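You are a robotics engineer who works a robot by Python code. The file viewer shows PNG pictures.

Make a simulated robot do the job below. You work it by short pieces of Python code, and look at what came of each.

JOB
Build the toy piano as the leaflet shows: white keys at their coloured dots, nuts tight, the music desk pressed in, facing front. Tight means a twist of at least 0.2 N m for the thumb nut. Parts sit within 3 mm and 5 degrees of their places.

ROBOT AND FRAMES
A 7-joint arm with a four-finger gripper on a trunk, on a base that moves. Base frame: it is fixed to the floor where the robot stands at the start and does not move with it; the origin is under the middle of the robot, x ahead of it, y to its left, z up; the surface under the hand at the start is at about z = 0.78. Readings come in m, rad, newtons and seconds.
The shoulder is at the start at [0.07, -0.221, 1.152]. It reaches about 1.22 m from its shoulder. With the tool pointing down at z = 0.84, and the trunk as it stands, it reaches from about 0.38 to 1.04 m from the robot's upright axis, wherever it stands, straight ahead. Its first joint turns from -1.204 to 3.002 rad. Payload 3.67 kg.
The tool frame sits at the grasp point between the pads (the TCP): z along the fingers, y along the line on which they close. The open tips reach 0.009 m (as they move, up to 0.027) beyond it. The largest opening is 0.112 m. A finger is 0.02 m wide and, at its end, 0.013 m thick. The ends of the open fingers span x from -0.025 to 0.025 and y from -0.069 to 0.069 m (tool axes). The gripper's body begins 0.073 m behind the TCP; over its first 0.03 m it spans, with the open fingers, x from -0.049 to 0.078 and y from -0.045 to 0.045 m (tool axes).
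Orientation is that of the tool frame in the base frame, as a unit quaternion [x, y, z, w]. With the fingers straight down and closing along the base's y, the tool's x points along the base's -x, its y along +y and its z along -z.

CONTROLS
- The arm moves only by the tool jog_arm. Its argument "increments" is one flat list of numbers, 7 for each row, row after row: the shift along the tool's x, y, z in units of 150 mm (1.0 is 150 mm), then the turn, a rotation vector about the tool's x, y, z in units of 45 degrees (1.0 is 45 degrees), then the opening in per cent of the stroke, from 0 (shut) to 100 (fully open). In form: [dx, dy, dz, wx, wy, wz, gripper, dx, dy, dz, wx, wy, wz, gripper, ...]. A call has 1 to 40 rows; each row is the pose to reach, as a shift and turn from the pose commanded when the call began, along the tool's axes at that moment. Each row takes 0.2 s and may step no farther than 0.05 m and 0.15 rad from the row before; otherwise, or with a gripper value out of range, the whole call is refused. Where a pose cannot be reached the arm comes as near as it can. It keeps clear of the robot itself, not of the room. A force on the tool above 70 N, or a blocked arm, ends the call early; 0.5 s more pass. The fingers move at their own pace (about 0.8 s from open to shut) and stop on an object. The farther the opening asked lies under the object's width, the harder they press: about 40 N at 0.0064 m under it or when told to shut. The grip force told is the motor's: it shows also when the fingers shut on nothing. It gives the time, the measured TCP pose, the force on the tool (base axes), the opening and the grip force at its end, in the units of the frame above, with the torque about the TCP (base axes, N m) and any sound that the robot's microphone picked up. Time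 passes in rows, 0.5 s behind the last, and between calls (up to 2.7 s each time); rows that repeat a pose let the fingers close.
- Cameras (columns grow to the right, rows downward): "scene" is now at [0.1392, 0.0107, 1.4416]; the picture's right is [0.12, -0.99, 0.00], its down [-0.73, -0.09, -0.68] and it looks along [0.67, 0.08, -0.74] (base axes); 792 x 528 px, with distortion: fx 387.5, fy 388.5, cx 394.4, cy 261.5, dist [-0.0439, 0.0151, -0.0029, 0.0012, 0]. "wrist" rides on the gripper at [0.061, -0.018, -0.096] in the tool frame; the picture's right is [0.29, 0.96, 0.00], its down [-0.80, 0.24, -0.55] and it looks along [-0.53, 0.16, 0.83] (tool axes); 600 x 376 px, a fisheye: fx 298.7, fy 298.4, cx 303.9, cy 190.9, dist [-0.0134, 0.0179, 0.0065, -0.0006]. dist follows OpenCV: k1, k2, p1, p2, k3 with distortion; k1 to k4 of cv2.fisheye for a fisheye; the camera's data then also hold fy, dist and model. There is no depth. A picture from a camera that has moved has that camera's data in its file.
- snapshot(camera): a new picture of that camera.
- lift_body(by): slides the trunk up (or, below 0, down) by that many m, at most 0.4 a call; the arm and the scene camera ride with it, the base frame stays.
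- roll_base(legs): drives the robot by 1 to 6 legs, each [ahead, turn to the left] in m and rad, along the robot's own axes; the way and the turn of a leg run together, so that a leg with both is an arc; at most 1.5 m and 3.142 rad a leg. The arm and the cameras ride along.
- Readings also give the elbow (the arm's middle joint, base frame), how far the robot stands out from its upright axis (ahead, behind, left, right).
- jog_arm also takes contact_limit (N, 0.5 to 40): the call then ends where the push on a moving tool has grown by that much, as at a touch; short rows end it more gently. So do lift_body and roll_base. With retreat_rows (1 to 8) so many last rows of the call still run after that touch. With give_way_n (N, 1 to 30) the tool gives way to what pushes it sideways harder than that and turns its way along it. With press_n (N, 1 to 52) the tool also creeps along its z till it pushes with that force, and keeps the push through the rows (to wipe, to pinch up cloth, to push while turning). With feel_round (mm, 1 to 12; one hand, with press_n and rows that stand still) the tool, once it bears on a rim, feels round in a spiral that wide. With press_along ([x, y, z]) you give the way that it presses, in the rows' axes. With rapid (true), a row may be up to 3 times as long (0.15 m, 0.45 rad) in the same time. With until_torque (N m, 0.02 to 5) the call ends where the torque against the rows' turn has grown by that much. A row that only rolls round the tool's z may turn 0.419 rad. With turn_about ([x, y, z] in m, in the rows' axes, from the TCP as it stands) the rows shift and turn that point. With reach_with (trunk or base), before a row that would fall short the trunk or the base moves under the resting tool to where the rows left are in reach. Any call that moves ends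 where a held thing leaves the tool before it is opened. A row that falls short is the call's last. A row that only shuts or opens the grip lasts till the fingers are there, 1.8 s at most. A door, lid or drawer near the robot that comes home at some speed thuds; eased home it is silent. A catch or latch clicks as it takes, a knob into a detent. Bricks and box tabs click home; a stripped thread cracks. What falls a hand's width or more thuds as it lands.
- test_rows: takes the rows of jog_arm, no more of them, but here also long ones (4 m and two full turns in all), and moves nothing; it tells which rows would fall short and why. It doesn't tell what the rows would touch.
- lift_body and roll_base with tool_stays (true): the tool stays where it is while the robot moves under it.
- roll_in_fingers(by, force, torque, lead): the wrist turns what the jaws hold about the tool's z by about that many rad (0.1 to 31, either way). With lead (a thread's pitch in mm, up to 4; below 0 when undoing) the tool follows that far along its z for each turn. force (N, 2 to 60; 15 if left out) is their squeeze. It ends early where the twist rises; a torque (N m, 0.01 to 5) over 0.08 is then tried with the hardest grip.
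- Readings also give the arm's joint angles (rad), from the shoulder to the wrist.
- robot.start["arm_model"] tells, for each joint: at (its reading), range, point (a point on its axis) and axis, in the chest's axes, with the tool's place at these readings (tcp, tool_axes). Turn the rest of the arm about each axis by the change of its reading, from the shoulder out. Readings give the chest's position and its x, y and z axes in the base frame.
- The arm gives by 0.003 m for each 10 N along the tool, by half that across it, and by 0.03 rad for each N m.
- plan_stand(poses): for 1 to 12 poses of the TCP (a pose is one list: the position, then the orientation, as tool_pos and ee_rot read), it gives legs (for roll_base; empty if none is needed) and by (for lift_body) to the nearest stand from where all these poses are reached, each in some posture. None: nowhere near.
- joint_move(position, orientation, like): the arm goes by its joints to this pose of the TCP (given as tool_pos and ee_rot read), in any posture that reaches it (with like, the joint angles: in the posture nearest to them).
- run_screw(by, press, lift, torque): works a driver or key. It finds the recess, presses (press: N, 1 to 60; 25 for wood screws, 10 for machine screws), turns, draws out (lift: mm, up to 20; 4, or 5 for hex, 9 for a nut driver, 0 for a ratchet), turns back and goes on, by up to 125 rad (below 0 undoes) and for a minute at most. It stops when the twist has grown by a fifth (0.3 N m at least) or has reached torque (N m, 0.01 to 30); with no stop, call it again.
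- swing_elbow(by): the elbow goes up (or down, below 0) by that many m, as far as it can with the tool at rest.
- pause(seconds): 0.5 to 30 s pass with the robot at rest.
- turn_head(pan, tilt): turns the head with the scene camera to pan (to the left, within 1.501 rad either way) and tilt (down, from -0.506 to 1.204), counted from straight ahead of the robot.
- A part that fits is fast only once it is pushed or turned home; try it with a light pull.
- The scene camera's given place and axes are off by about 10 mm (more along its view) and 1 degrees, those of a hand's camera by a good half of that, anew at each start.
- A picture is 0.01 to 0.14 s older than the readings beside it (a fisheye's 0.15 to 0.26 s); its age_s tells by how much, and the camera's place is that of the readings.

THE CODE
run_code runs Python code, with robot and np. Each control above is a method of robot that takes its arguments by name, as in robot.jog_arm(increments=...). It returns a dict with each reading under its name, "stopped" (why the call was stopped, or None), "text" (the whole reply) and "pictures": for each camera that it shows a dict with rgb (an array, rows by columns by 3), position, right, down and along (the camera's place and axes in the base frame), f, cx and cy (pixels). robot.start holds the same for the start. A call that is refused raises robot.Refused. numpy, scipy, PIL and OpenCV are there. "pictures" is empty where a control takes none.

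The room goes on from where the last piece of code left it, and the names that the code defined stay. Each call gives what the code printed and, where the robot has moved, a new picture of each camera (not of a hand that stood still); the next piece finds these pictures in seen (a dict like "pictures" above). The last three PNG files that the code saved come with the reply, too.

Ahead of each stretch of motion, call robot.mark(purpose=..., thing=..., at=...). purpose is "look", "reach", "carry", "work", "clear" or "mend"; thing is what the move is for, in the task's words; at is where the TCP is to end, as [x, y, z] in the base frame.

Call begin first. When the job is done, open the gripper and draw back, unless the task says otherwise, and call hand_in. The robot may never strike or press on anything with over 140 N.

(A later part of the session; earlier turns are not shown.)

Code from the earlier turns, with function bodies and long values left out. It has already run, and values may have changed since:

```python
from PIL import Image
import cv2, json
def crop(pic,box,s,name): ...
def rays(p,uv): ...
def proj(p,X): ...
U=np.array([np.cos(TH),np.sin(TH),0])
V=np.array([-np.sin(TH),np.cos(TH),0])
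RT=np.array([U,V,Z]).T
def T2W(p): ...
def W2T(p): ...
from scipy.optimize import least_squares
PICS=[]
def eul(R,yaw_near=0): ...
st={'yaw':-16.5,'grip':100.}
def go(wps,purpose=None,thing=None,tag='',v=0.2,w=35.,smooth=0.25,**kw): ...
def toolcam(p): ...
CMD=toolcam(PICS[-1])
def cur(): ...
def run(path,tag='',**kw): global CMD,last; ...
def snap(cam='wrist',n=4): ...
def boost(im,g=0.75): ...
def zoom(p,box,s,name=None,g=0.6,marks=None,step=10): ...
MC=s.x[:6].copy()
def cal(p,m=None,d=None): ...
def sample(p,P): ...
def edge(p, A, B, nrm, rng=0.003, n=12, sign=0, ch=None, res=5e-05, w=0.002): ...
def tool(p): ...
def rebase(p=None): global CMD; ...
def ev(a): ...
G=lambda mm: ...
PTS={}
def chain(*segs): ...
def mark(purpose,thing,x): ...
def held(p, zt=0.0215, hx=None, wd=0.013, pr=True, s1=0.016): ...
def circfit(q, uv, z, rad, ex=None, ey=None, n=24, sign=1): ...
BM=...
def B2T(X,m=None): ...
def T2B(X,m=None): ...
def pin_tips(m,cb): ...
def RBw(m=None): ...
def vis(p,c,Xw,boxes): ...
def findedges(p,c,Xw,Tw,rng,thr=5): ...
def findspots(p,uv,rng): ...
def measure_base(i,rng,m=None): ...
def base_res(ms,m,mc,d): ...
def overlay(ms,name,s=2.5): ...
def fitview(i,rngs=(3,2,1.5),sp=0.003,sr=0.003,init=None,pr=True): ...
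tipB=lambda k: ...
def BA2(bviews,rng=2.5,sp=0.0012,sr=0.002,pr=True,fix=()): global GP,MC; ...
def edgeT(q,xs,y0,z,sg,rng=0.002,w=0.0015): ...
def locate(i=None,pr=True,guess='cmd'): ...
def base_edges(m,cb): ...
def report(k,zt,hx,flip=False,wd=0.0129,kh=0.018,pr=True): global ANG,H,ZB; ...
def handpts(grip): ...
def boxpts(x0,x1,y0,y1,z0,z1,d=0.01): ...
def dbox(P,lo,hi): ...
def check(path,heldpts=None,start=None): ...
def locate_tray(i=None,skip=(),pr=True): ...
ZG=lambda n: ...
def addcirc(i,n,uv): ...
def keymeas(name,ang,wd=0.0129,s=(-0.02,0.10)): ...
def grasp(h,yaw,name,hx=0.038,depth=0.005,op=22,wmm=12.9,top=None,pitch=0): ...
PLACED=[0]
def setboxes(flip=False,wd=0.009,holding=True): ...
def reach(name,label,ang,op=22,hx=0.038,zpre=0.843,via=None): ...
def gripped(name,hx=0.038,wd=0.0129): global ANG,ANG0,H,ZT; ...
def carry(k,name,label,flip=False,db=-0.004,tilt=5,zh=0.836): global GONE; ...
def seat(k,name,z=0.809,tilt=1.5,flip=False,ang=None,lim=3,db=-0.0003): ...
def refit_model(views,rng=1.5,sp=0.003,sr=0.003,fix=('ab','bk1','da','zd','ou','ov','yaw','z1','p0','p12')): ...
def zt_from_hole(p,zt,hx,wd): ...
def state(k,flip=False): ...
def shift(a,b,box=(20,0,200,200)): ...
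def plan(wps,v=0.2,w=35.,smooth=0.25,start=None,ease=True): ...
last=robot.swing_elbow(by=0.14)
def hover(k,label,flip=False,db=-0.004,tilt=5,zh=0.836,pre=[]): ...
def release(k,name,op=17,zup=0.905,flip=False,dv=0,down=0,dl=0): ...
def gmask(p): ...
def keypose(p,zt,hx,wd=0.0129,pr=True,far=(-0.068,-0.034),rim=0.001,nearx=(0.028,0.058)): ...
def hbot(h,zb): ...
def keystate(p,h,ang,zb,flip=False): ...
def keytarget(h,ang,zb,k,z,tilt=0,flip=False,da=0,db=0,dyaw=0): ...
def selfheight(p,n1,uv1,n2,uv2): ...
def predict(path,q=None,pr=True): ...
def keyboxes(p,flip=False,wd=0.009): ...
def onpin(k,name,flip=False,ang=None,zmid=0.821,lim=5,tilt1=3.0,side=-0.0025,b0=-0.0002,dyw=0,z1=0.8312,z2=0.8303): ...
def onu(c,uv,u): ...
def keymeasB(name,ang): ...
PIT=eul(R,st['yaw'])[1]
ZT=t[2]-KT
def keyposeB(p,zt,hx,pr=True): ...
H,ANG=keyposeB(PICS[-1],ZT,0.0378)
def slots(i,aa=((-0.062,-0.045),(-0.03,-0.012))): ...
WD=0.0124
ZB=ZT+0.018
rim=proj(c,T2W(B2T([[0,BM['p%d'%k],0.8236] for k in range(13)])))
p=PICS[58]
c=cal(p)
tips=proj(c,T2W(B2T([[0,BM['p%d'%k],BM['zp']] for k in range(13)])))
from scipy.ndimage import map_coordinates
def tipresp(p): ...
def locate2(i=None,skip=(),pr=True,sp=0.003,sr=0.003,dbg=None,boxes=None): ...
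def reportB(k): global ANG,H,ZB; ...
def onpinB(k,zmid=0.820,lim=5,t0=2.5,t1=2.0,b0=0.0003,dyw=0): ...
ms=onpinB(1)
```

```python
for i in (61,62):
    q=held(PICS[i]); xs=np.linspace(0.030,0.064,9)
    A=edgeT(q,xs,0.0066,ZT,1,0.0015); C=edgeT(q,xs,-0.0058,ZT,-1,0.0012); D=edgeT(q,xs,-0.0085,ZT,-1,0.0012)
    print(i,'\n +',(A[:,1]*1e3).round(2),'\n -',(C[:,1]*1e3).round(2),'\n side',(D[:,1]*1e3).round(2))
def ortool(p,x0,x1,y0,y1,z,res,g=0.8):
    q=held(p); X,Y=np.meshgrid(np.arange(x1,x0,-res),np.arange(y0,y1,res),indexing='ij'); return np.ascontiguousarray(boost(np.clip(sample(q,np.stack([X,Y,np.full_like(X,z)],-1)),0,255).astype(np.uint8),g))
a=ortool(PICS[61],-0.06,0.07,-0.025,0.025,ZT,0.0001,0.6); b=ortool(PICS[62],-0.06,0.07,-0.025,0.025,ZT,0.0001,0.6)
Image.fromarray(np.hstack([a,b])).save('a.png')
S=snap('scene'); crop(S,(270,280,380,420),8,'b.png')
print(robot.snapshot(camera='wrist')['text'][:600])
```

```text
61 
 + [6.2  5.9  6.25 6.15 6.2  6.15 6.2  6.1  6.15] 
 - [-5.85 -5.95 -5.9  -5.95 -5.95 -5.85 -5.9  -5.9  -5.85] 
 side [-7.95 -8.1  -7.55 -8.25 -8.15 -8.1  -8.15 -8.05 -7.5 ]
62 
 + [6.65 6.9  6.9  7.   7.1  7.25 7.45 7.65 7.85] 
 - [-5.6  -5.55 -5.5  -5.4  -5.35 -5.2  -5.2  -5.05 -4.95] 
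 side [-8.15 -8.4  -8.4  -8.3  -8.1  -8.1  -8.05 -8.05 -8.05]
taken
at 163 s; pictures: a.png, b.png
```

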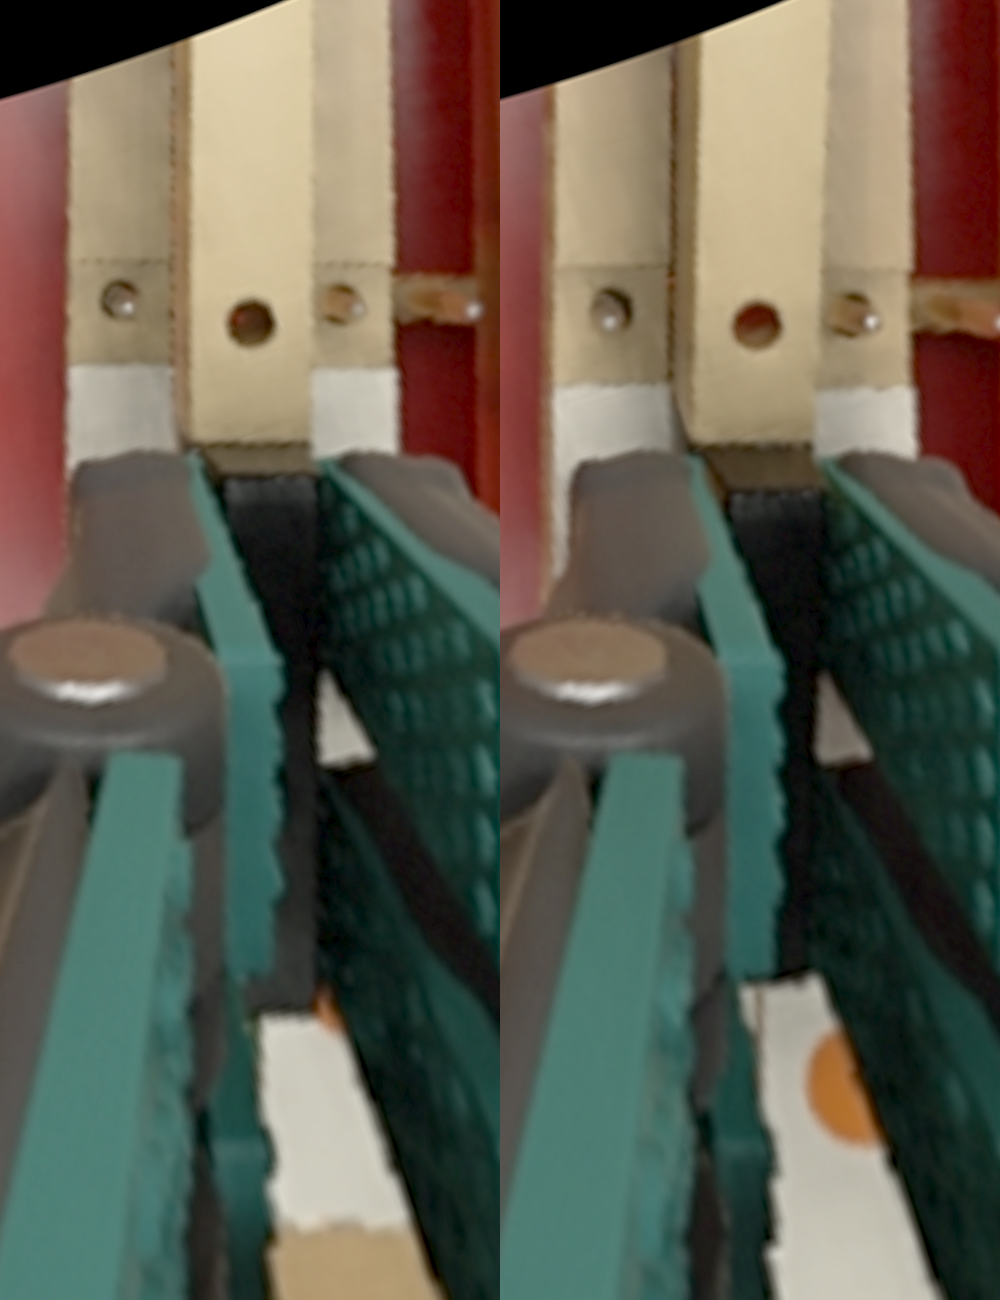

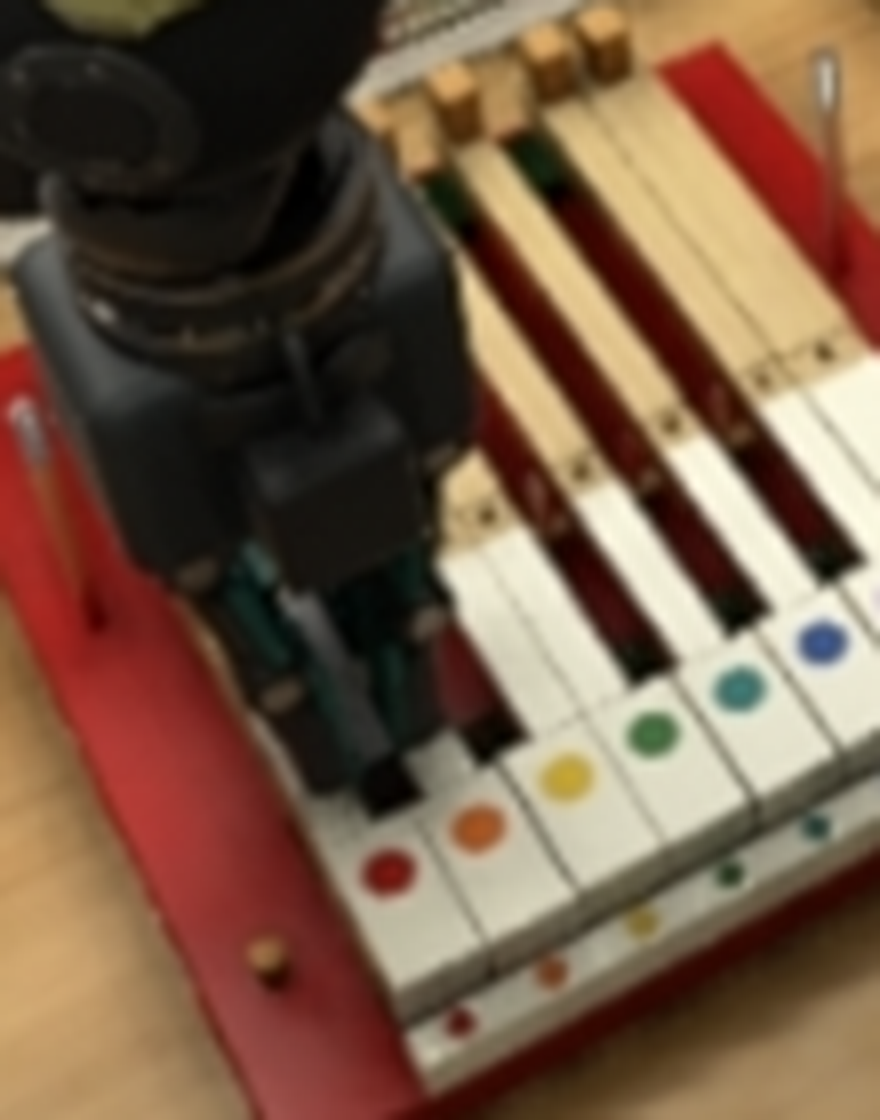

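```python
r=robot.pause(seconds=1.0); print(r['force'],r['moment'], 'T frame F',W2T(r['force']),'M',W2T(r['moment']))
def whiteedges(i,ks=(0,2,4),aa=np.r_[np.linspace(-0.02,-0.011,3),np.linspace(0.012,0.05,8)]):
    p=PICS[i]; c=cal(p); nl=RT.T@RBw()[:,1]
    for k in ks:
        for sg in (1,-1):
            row=[]
            for a in aa:
                b=BM['p%d'%k]+sg*(0.0066 if k<5 else 0.0062); A=B2T([a-0.001,b,0.8244]); B=B2T([a+0.001,b,0.8244])
                if not vis(p,c,T2W(np.array([B2T([a+0.003,b,0.8244]),A])),[]).all(): row.append(np.nan); continue
                P,S_=edge(c,A,B,sg*nl,0.0018,2,-1); row.append((np.mean(T2B(P)[:,1])-BM['p%d'%k])*1e3)
            print(k,sg,np.round(row,1))
    print(np.round(aa*1e3))
whiteedges(61); whiteedges(62)
def orthoB(c,a0,a1,b0,b1,z,res,name=None,g=0.8,grid=0.01,marks=None):
    A,B=np.meshgrid(np.arange(a1,a0,-res),np.arange(b1,b0,-res),indexing='ij')
    im=np.ascontiguousarray(boost(np.clip(sample(c,T2W(B2T(np.stack([A,B,np.full_like(A,z)],-1)).reshape(-1,3)).reshape(A.shape+(3,))),0,255).astype(np.uint8),g))
    if grid:
        for a in np.arange(np.ceil(a0/grid)*grid,a1,grid):
            r_=int(round((a1-a)/res)); cv2.putText(im,'%d'%round(a*1e3),(2,r_+4),0,0.4,(0,255,255),1)
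            for b in np.arange(np.ceil(b0/grid)*grid,b1,grid): cv2.drawMarker(im,(int(round((b1-b)/res)),r_),(0,255,255),cv2.MARKER_CROSS,5,1)
        for b in np.arange(np.ceil(b0/grid)*grid,b1,grid): cv2.putText(im,'%d'%round(b*1e3),(int(round((b1-b)/res))-10,12),0,0.4,(0,255,255),1)
    if marks is not None:
        for m in marks: cv2.drawMarker(im,(int(round((b1-m[1])/res)),int(round((a1-m[0])/res))),(255,0,255),cv2.MARKER_TILTED_CROSS,9,1)
    if name: Image.fromarray(im).save(name)
    return im
orthoB(cal(PICS[62]),-0.03,0.06,0.02,0.12,0.8244,0.0001,'a.png')
for i in range(61):
    if 'done' in str(PICS[i].get('tag')): print(i,PICS[i]['tag'])
```

```text
[0.9, -1.1, 1.4] [-0.01, -0.25, -0.02] T frame F [ 0.5505 -1.3103  1.4   ] M [-0.0806 -0.2369 -0.02  ]
0 1 [nan nan 7.4 7.4 7.2 7.3 nan nan nan nan nan]
0 -1 [ nan  nan -5.6 -5.4 -5.5 -5.4 -5.6  nan  nan  nan  nan]
2 1 [nan 5.2 5.1 7.2 6.4 6.2 6.3 6.1 nan nan nan]
2 -1 [ nan  nan -5.6 -5.4 -5.4 -5.4 -5.3 -5.3 -5.2  nan  nan]
4 1 [nan 7.4 7.4 7.2 7.2 7.2 7.2 7.2 7.2 7.1 nan]
4 -1 [-5.2 -5.2 -5.3 -5.4 -5.4 -5.4 -5.4 -5.4 -5.5 -5.5 -5.5]
[-20. -16. -11.  12.  17.  23.  28.  34.  39.  45.  50.]
0 1 [nan nan 6.1 5.9 5.9 nan nan nan nan nan nan]
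0 -1 [ nan  nan  nan -6.8 -6.9 -6.9  nan  nan  nan  nan  nan]
2 1 [nan nan 5.6 7.1 7.  5.6 5.1 nan nan nan nan]
2 -1 [ nan  nan  nan -5.3 -5.4 -5.3 -5.3 -5.2  nan  nan  nan]
4 1 [nan 7.4 7.4 7.3 7.2 7.3 7.2 7.2 7.2 7.1 nan]
4 -1 [-5.2 -5.2 -5.3 -5.4 -5.4 -5.4 -5.4 -5.5 -5.5 -5.5 -5.5]
[-20. -16. -11.  12.  17.  23.  28.  34.  39.  45.  50.]
13 red done
19 orange white key done
26 yellow white key done
32 green white key done
38 teal white key done
45 blue white key done
52 purple white key done
58 pink white key done
at 164 s; pictures: scene, wrist, a.png
```

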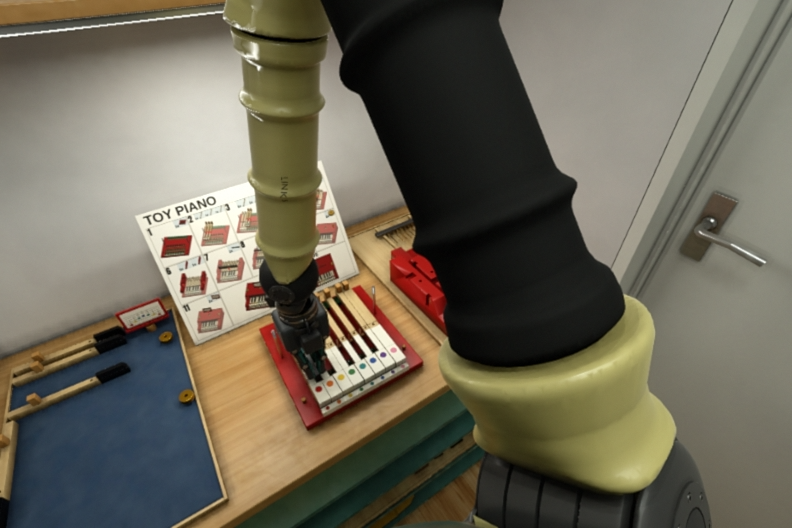

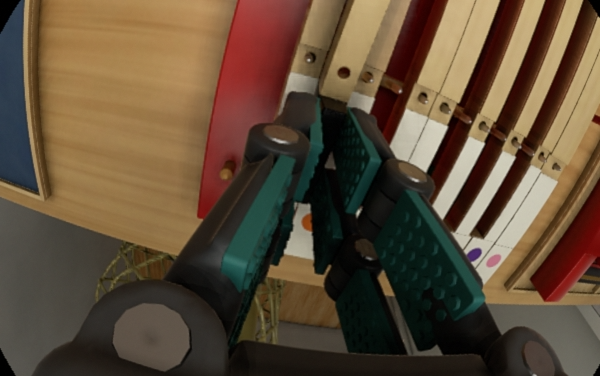

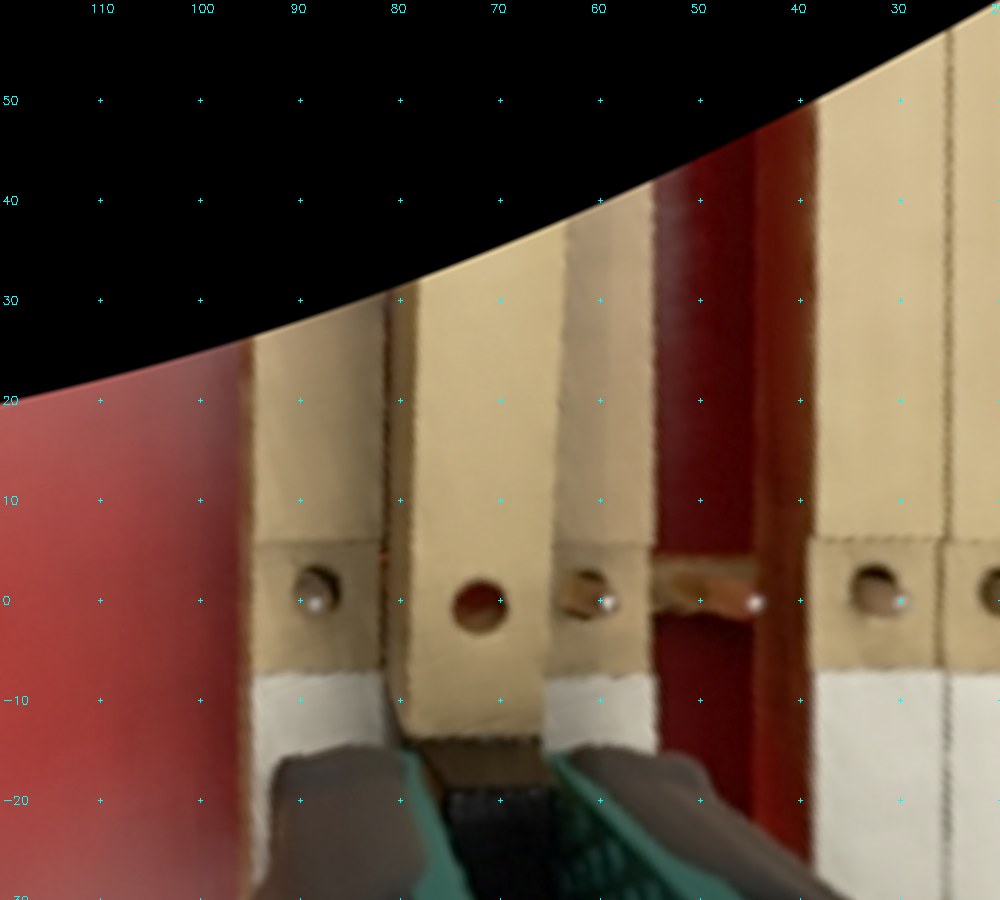

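```python
def keyfitB(p,pr=True,wd=0.01205):
    global H,ANG,ZB,ZT,PIT
    q=held(p); xs=np.linspace(0.030,0.064,14); zt,pit,y0,an=ZT,PIT,H[1],0.0
    for it in range(3):
        zf=lambda x:zt-x*np.sin(np.radians(pit)); ob=[]
        for sg in(1,-1):
            for x_ in xs:
                e=edgeT(q,[x_],y0+sg*wd/2,zf(x_),sg,0.0012 if sg>0 or it else 0.0014)[0]; ob.append((sg,rays(q,proj(q,[e[0],e[1],zf(x_)]))[0]))
        o=q['position']; sg=np.array([a for a,b in ob]); D=np.array([b for a,b in ob])
        def res(m):
            s_=np.sin(np.radians(m[1])); t=(m[0]*1e-3-o[2]-o[0]*s_)/(D[:,2]+D[:,0]*s_); P=o+D*t[:,None]
            return np.r_[(P[:,1]-(m[2]*1e-3+np.radians(m[3])*(P[:,0]-0.0375)+sg*wd/2))*1e3/0.06,m[3]/0.2,(m[0]-28.6-17*np.sin(np.radians(m[1]+0.13)))/0.7]
        s=least_squares(res,[zt*1e3,pit,y0*1e3,an],loss='cauchy'); zt,pit,y0,an=s.x[0]*1e-3,s.x[1],s.x[2]*1e-3,s.x[3]
    zf=lambda x:zt-x*np.sin(np.radians(pit)); h,r,e=circfit(q,proj(q,[H[0],y0,zf(H[0])])[0],zf(H[0]),0.0024)
    if pr: print('zt %.2f pit %.2f y0 %.2f yaw %.2f'%tuple(s.x),'hole',(h*1e3).round(2),'r %.2f'%(r*1e3),'mad %.2f'%np.median(np.abs(s.fun)))
    return zt,pit,h,an
print(keyfitB(PICS[61])); zt_,pit_,h_,an_=keyfitB(PICS[62])
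ZT,PIT,H=zt_,pit_,h_; ZB=ZT+0.018
def stateB(k):
    Hb,ya,pi_=keystate(PICS[-1],H,ANG,ZB,True); t,R=tool(PICS[-1]); Ht=T2B(W2T(t+R@H))
    print('>> hole bottom off pin mm',((Hb[:2]-[0,BM['p%d'%k]])*1e3).round(2),'top',((Ht[:2]-[0,BM['p%d'%k]])*1e3).round(2),'z %.4f yaw %.2f pitch %.2f'%(Hb[2],ya,pi_),'tail z %.4f nose z %.4f'%(Hb[2]+0.121*np.sin(np.radians(pi_)),Hb[2]-0.066*np.sin(np.radians(pi_))))
    return Hb,ya,pi_
stateB(1)
```

```text
zt 27.98 pit -0.64 y0 0.10 yaw 0.12 hole [37.73  0.04 28.4 ] r 2.44 mad 0.48
(np.float64(0.027981006389232465), np.float64(-0.6388534716018636), array([0.0377, 0.    , 0.0284]), np.float64(0.1216359305155933))
zt 31.24 pit 8.20 y0 0.18 yaw 0.07 hole [37.86  0.2  25.9 ] r 2.43 mad 0.37
>> hole bottom off pin mm [4.25 0.68] top [0.89 0.7 ] z 0.8234 yaw 0.08 pitch 11.23 tail z 0.8470 nose z 0.8105
at 164 s; pictures: none, as the robot has not moved
```

```python
rebase(); x=cur(); k=1
w1=keytarget(H,ANG,ZB,k,0.8243,12.4,True,0.0037,0.0004,0.0); w2=keytarget(H,ANG,ZB,k,0.8243,12.4,True,0.0036,0.0002,-0.4)
w3=keytarget(H,ANG,ZB,k,0.823,8,True,0.0024,0.0002,-0.4); w4=keytarget(H,ANG,ZB,k,0.8195,3.5,True,0.001,0.0003,-0.2)
print(np.round([x[:6],w1,w2,w3,w4],4))
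go([w1+[None],w2+[None,0.003],w3+[None],w4+[None]],'mend','black key',tag='b1 level',v=0.015,w=9,smooth=0.08,contact_limit=4)
setboxes(True,WD/2+0.0025); ms=locate2(skip=(1,)); ZT,PIT,H,an_=keyfitB(PICS[-1]); ZB=ZT+0.018; stateB(1); print(W2T(last['force']),W2T(last['moment']))
orthoB(cal(PICS[-1]),-0.03,0.06,0.02,0.12,0.8244,0.0001,'a.png');
```

```text
[[   0.6404   -0.138     0.8651 -182.1286   -2.9924   -0.0758]
 [   0.6389   -0.1383    0.8651 -182.2026   -4.197     0.    ]
 [   0.6388   -0.1382    0.8651 -182.6026   -4.197     0.    ]
 [   0.6409   -0.1383    0.867  -182.6026    0.203     0.    ]
 [   0.6431   -0.1384    0.8665 -182.4026    4.703     0.    ]]
stopped: None | t 165.8 | T [ 0.6416 -0.1409  0.8652] | F [1.4, -0.1, -0.3] M [-0.01, 0.02, 0.0] | w 0.0117 39.3
  q [2.522, 0.332, 0.023, 2.292, 2.4, 0.4, 0.848] elbowT [ 0.537 -0.278  1.53 ] []
  # 63 cam-derived T [ 0.6411 -0.1398  0.8666] [-182.6     5.32    0.11] | minus cmd mm [-1.9 -1.5  0.1] read-cmd [-1.5 -2.5 -1.3]
located2: edges 11 tips [np.int64(0), np.int64(2), np.int64(3), np.int64(4), np.int64(5), np.int64(6), np.int64(7), np.int64(8), np.int64(9), np.int64(10), np.int64(11), np.int64(12)] mad 0.08 tip res [0.2 0.1 0.1 0.6 0.2 0.1 0.2 0.1 0.1 0.3 0.1 0.1] 
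  true [ 0.6431 -0.1386  0.8657] [-182.54    5.21    0.1 ] d [ 2.   1.3 -0.9] [-0.01 -0.11  0.06] true-cmd [ 0.1 -0.2 -0.8]
zt 31.27 pit 8.81 y0 0.13 yaw -0.02 hole [37.9   0.13 25.47] r 2.42 mad 0.29
>> hole bottom off pin mm [0.92 0.18] top [-0.04  0.16] z 0.8187 yaw -0.36 pitch 3.53 tail z 0.8262 nose z 0.8146
[ 1.3139 -0.4935 -0.3   ] [-0.0039  0.022   0.    ]
at 166 s; pictures: scene, wrist, a.png
```

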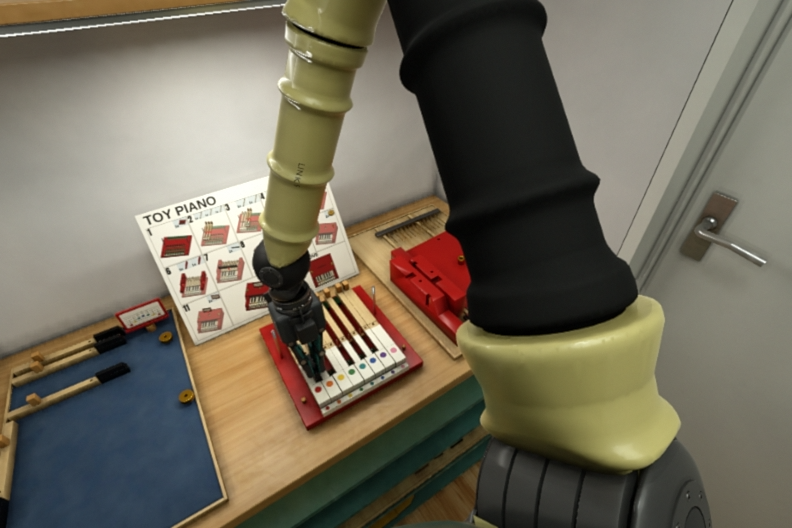

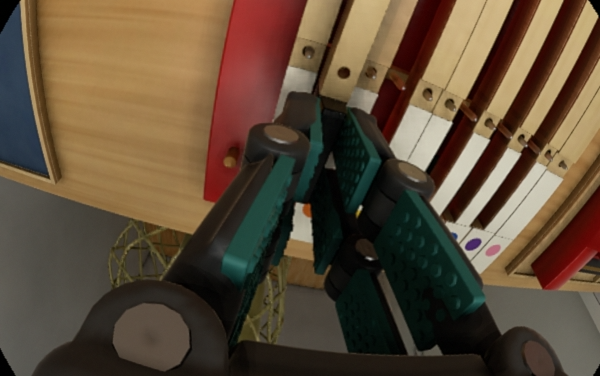

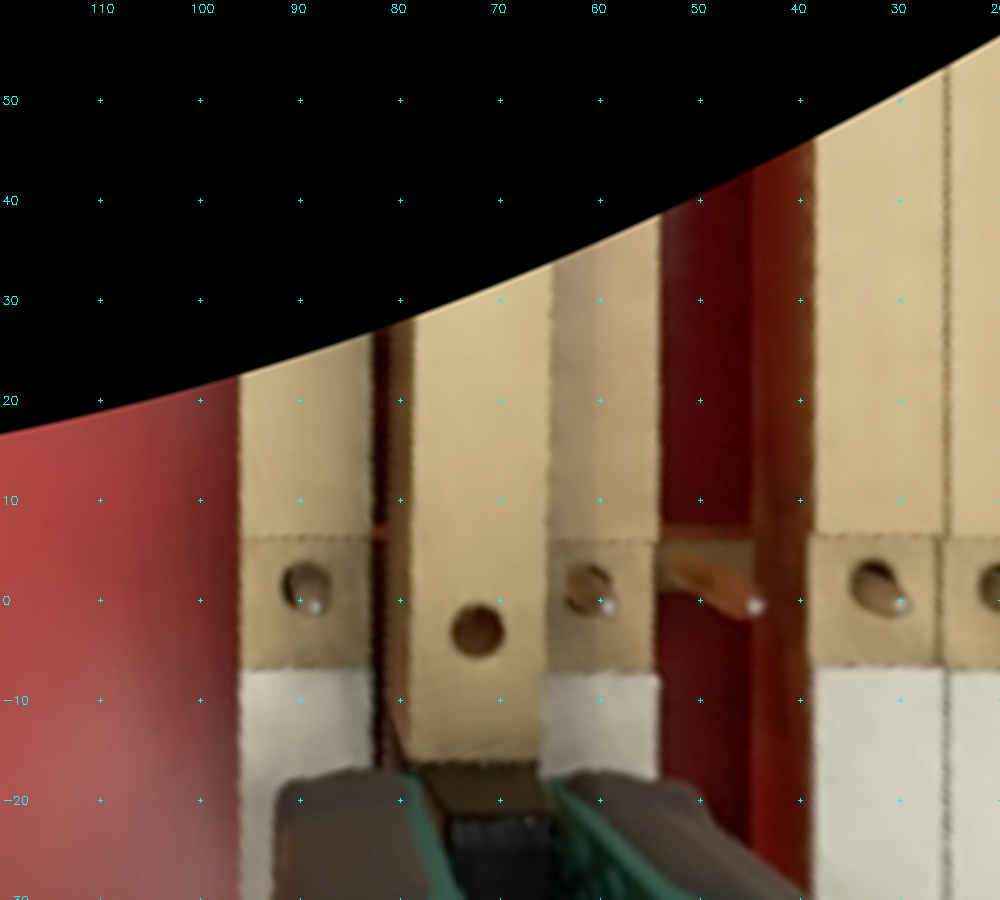

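```python
def seatB(k,z=0.8088,tilt=1.2,db=0.0005,da=0.0006,lim=3,dy=0):
    global ZT,PIT,H,ZB
    rebase(); x=cur(); Hb,ya,pi_=keystate(PICS[-1],H,ANG,ZB,True); ea,eb=Hb[0],Hb[1]-BM['p%d'%k]
    w=keytarget(H,ANG,ZB,k,z,tilt,True,da+0.2*(ea-da),db+0.2*(eb-db),0.3*ya+dy); w[5]=x[5]
    w0=list(x[:6]+(np.array(w)-x[:6])*[0.4,1,0.25,1,0.25,1])
    go([w0+[None],w+[None]],'carry','black key down onto its front pin',tag='black seat',v=0.022,smooth=0.08,contact_limit=lim)
    setboxes(True,WD/2+0.0025); ms=locate2(skip=(k,)); ZT,PIT,H,an_=keyfitB(PICS[-1]); ZB=ZT+0.018; stateB(k); print(W2T(last['force']),W2T(last['moment']))
    orthoB(cal(PICS[-1]),-0.03,0.06,BM['p%d'%k]-0.05,BM['p%d'%k]+0.05,0.8244,0.0001,'a.png')
seatB(1)
```

```text
stopped: None | t 166.9 | T [ 0.6435 -0.1411  0.8582] | F [0.5, 0.2, -0.2] M [-0.04, 0.01, 0.03] | w 0.0117 40.2
  q [2.498, 0.351, 0.035, 2.265, 2.428, 0.447, 0.808] elbowT [ 0.548 -0.285  1.519] []
  # 64 cam-derived T [ 0.6425 -0.1407  0.8581] [-182.13    7.65   -0.09] | minus cmd mm [-2.3 -2.3  0.8] read-cmd [-1.3 -2.6  1. ]
located2: edges 11 tips [np.int64(0), np.int64(2), np.int64(3), np.int64(4), np.int64(5), np.int64(6), np.int64(7), np.int64(8), np.int64(9), np.int64(10), np.int64(11), np.int64(12)] mad 0.08 tip res [0.1 0.  0.1 0.2 0.1 0.4 0.3 0.2 0.2 0.2 0.2 1.3] 
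  true [ 0.6457 -0.1394  0.8581] [-182.12    7.55    0.16] d [3.2 1.4 0.1] [ 0.24 -0.12 -0.01] true-cmd [ 0.8 -0.9  0.9]
zt 30.66 pit 7.19 y0 0.16 yaw 0.19 hole [37.78  0.16 25.92] r 2.47 mad 0.46
>> hole bottom off pin mm [ 0.92 -0.22] top [ 1.18 -0.27] z 0.8094 yaw 0.07 pitch -0.42 tail z 0.8085 nose z 0.8098
[ 0.5362  0.0498 -0.2   ] [-0.0355  0.0209  0.03  ]
at 167 s; pictures: scene, wrist, a.png
```

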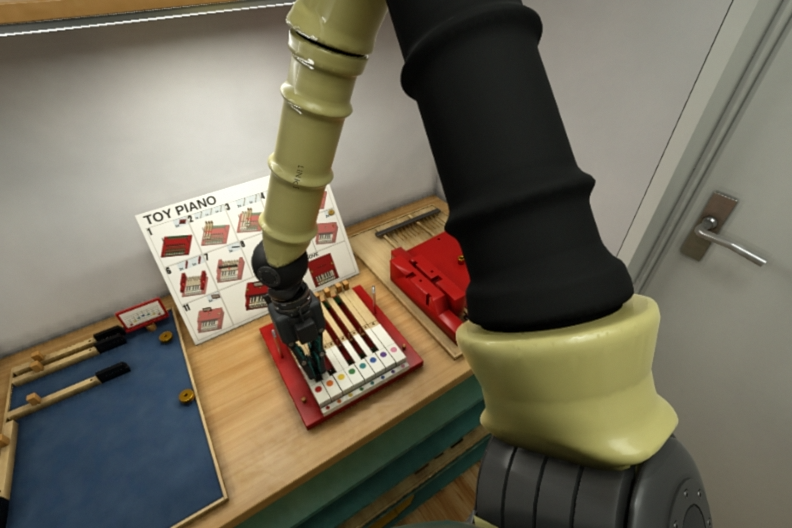

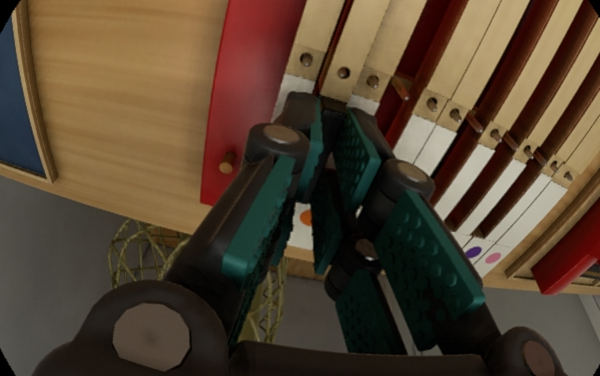

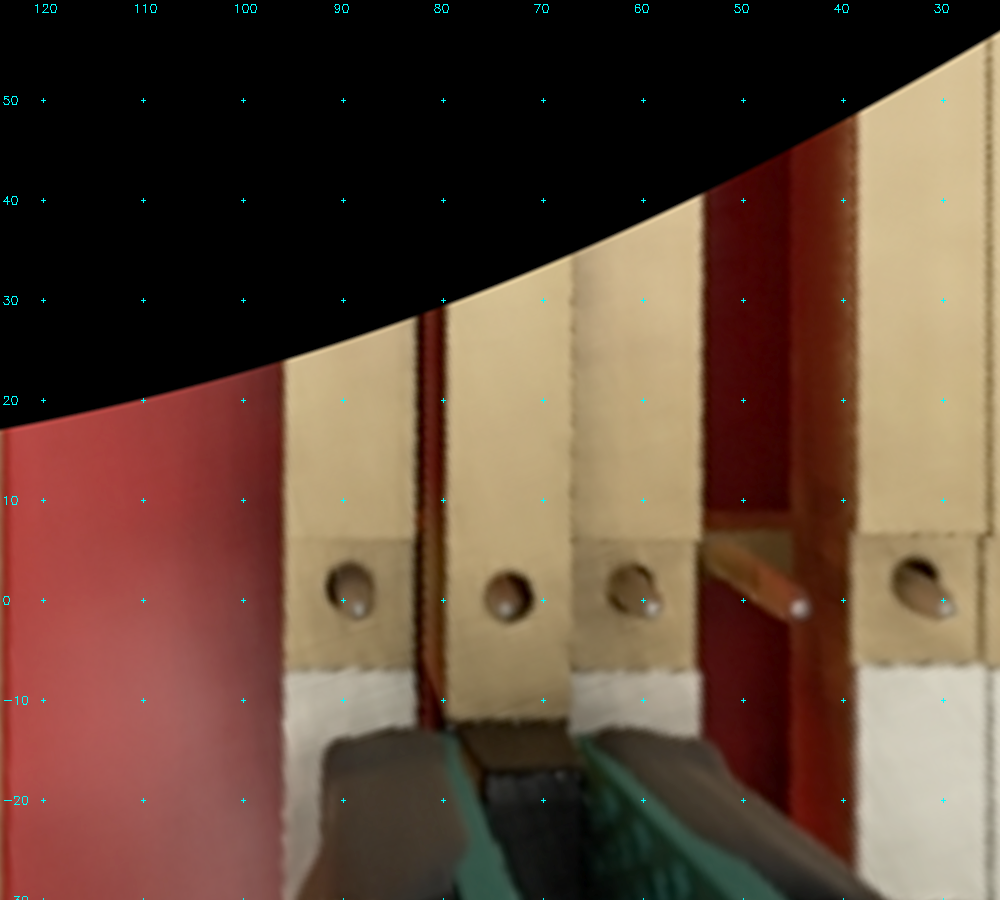

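```python
def release_reach(k,name,ang,op=20,hx=0.0375,zpre=0.853,opr=16.5,roll=0,tgt=None):
    rebase(); x=cur(); h=PTS[name]; t=h+hx*ev(ang) if tgt is None else tgt
    p1=chain(('grip',G(opr),1),([[x[0],x[1],x[2]+0.018,None,None,None,G(opr)],[x[0],x[1]+0.004,0.905,x[3]+1,x[4]*0.6,None,G(opr)]],dict(v=0.12,smooth=0.12,ease=False)))
    wp=[[x[0],x[1],x[2]+0.018,None,None,None,G(opr),0.08],[x[0]+0.004,x[1]+0.008,0.925,x[3]+0.04*(ang-x[3]),0.3*x[4],0,G(op)],[x[0]+0.35*(t[0]-x[0]),0.0,0.94,x[3]+0.5*(ang-x[3]),0,0,G(op)],[t[0],t[1],0.895,ang,0,roll,G(op)],[t[0],t[1],zpre,ang,0,roll,G(op),0.1]]
    a=chain(('grip',G(opr),1)); pth=np.vstack([a,plan(wp,v=0.2,w=38,smooth=0.2,start=a[-1])]); check(pth); predict(pth)
    n=4; mark('clear','black key',pth[n-1])
    return pth
pth=release_reach(1,'h_b2',-91.5); print(pth.round(3))
```

```text
rows 20 clearance mm: {'hand-rodL': (21, 6.3)}
elbow end [ 0.673 -0.144  1.338] min v -0.298 max u 0.673 q end [ 2.    0.18  0.7   1.42  2.23  0.95 -0.46] limit margin [0.33 0.58 1.86 0.21 0.43 1.03 2.2 ]
[[   0.646   -0.139    0.858 -182.116    7.546    0.162   14.706]
 [   0.646   -0.139    0.865 -182.113    7.542    0.162   14.708]
 [   0.647   -0.137    0.887 -181.257    6.294    0.124   15.445]
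 [   0.651   -0.129    0.919 -177.925    2.895    0.021   17.419]
 [   0.664   -0.108    0.928 -171.239    1.87     0.      17.825]
 [   0.678   -0.085    0.93  -163.797    1.466    0.      17.825]
 [   0.693   -0.062    0.933 -156.355    1.062    0.      17.825]
 [   0.707   -0.038    0.936 -148.914    0.657    0.      17.825]
 [   0.722   -0.015    0.938 -141.475    0.255    0.      17.825]
 [   0.74     0.012    0.937 -134.27     0.012    0.      17.825]
 [   0.764    0.042    0.931 -127.406    0.       0.      17.825]
 [   0.788    0.072    0.924 -120.56     0.       0.      17.825]
 [   0.812    0.102    0.917 -113.714    0.       0.      17.825]
 [   0.836    0.133    0.91  -106.867    0.       0.      17.825]
 [   0.86     0.163    0.903 -100.021    0.       0.      17.825]
 [   0.882    0.191    0.896  -93.572    0.       0.      17.825]
 [   0.89     0.201    0.88   -91.506    0.       0.      17.825]
 [   0.89     0.201    0.861  -91.5      0.       0.      17.825]
 [   0.89     0.201    0.854  -91.5      0.       0.      17.825]
 [   0.89     0.201    0.853  -91.5      0.       0.      17.825]]
at 167 s; pictures: none, as the robot has not moved
```

```python
def releaseB(k,opr=16.5):
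    rebase(); x=cur()
    pth=chain(('grip',G(opr),1),([[x[0],x[1],x[2]+0.016,None,None,None,G(opr),0.08],[x[0],x[1]+0.003,0.908,x[3],0.3*x[4],0,G(opr)]],dict(v=0.12,smooth=0.15)))
    mark('clear','black key',pth[-1]); run(pth,'black done'); PLACED.append(k); setboxes(True,holding=False); ms=locate2()
    orthoB(cal(PICS[-1]),-0.12,0.05,BM['p%d'%k]-0.09,BM['p%d'%k]+0.06,0.8244,0.00016,'a.png'); crop(snap('scene'),(270,280,430,435),6,'b.png')
releaseB(1)
```

```text
stopped: None | t 168.8 | T [ 0.642  -0.1403  0.9087] | F [-1.3, 0.9, 0.9] M [0.02, -0.04, 0.0] | w 0.016 0.0
  q [2.625, 0.316, 0.021, 2.327, 2.409, 0.422, 0.85] elbowT [ 0.497 -0.285  1.562] []
  # 65 cam-derived T [ 0.6404 -0.1366  0.9085] [-182.16    2.31    0.05] | minus cmd mm [-5.3 -0.2  0.5] read-cmd [-3.7 -4.   0.7]
located2: edges 19 tips [np.int64(0), np.int64(1), np.int64(2), np.int64(3), np.int64(4), np.int64(5), np.int64(6), np.int64(7), np.int64(8), np.int64(9), np.int64(10), np.int64(11)] mad 0.11 tip res [0.4 0.2 0.2 0.3 0.1 0.3 0.1 0.6 0.3 0.2 0.5 0.7] 
  true [ 0.6433 -0.1351  0.9081] [-182.12    2.35   -0.42] d [ 2.9  1.5 -0.4] [-0.47  0.06  0.05] true-cmd [-2.4  1.2  0.1]
at 169 s; pictures: scene, wrist, a.png, b.png
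```

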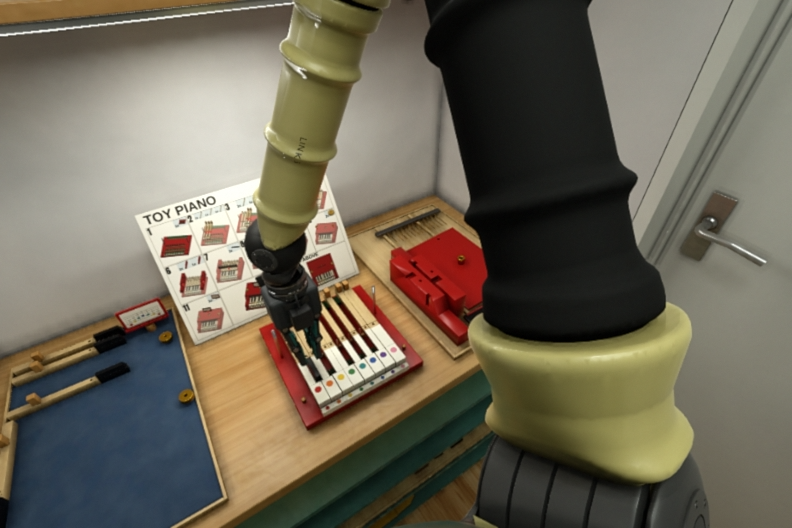

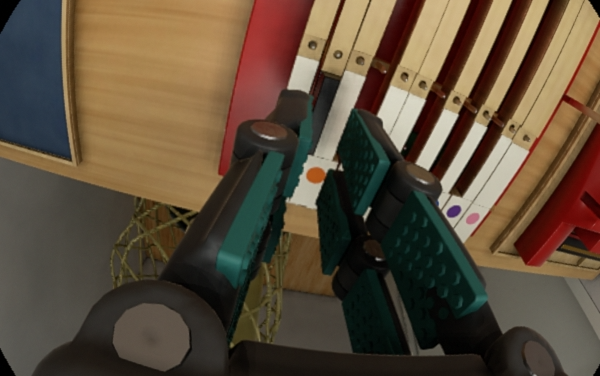

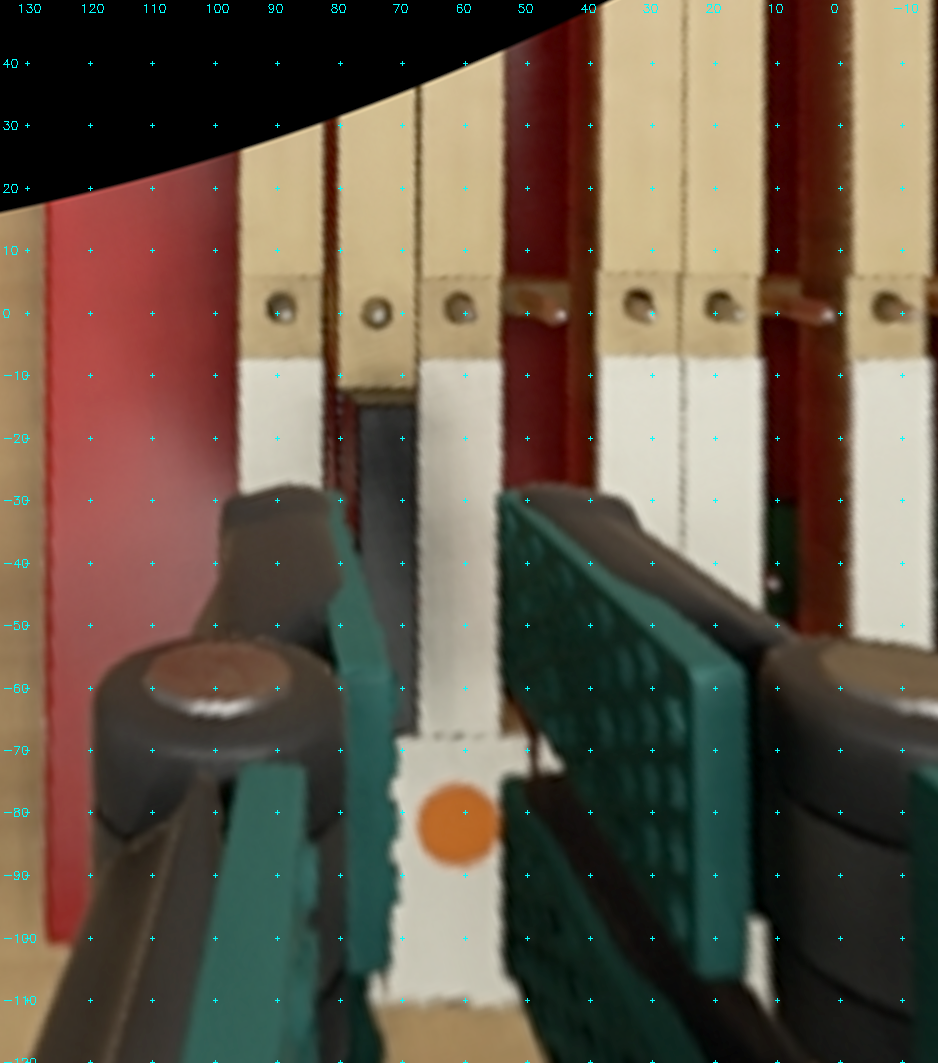

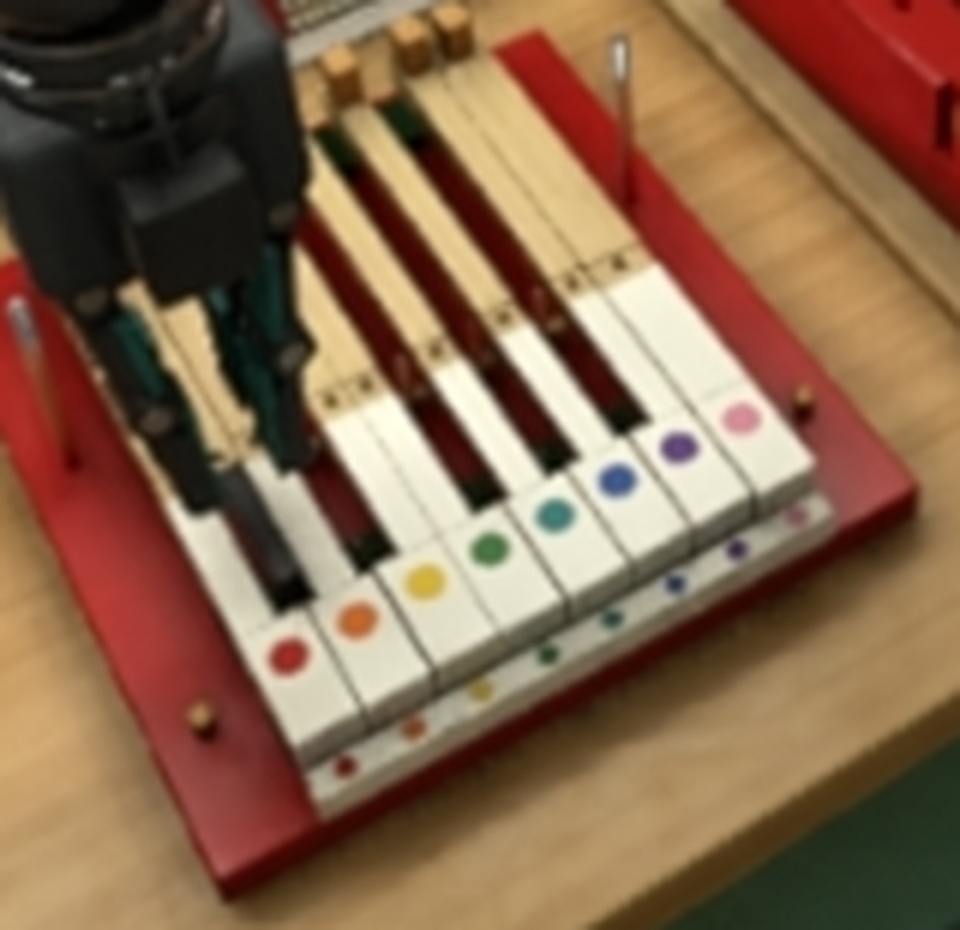

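```python
def reachB(name,ang,op=20,hx=0.0375,zpre=0.853,roll=0,off=(0.002,0.002)):
    rebase(); x=cur(); t=PTS[name]+hx*ev(ang)+np.r_[off,0]
    wp=[[x[0]+0.006,x[1]+0.012,0.93,x[3]+0.06*(ang-x[3]),0.3*x[4],0,G(op)],[x[0]+0.35*(t[0]-x[0]),0.0,0.945,x[3]+0.5*(ang-x[3]),0,0,G(op)],[t[0],t[1],0.9,ang,0,roll,G(op)],[t[0],t[1],zpre,ang,0,roll,G(op),0.1]]
    pth=plan(wp,v=0.2,w=38,smooth=0.22); check(pth); predict(pth); return pth
pth=reachB('h_b2',-91.5); mark('reach','black key',pth[-1]); run(pth,'b2 pre'); locate_tray(skip=('h_b2',)); h,yw=keymeasB('h_b2',-91.5)
zoom(PICS[-1],(0,0,600,376),2.5,'a.png',0.8,None,0);
```

```text
rows 18 clearance mm: {'hand-rodL': (27, 3.4)}
elbow end [ 0.674 -0.144  1.336] min v -0.288 max u 0.674 q end [ 1.99  0.18  0.7   1.41  2.23  0.95 -0.46] limit margin [0.32 0.58 1.85 0.19 0.46 1.02 2.17]
stopped: None | t 172.7 | T [0.8928 0.1983 0.8554] | F [0.1, 0.6, 0.8] M [-0.03, -0.01, 0.03] | w 0.0201 0.0
  q [1.99, 0.182, 0.7, 1.407, 2.231, 0.951, -0.466] elbowT [ 0.671 -0.144  1.335] []
  # 66 cam-derived T [0.8926 0.1989 0.8549] [-91.83  -0.16  -0.12] | minus cmd mm [ 1.  -3.6  1.9] read-cmd [ 1.2 -4.2  2.4]
tray: {'h_b3': 0.2, 'h_b4': 0.2} true [0.8933 0.1979 0.8553] [-91.83  -0.16  -0.12] d [ 0.7 -1.   0.4] true-cmd [ 1.7 -4.6  2.3]
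h_b2 hole [0.8911 0.2378 0.8022] r 2.55 moved [ 0.5 -0.3  0.2] half width 6.16 res 0.03 tool yaw wanted -92.03
at 173 s; pictures: scene, wrist, a.png
```

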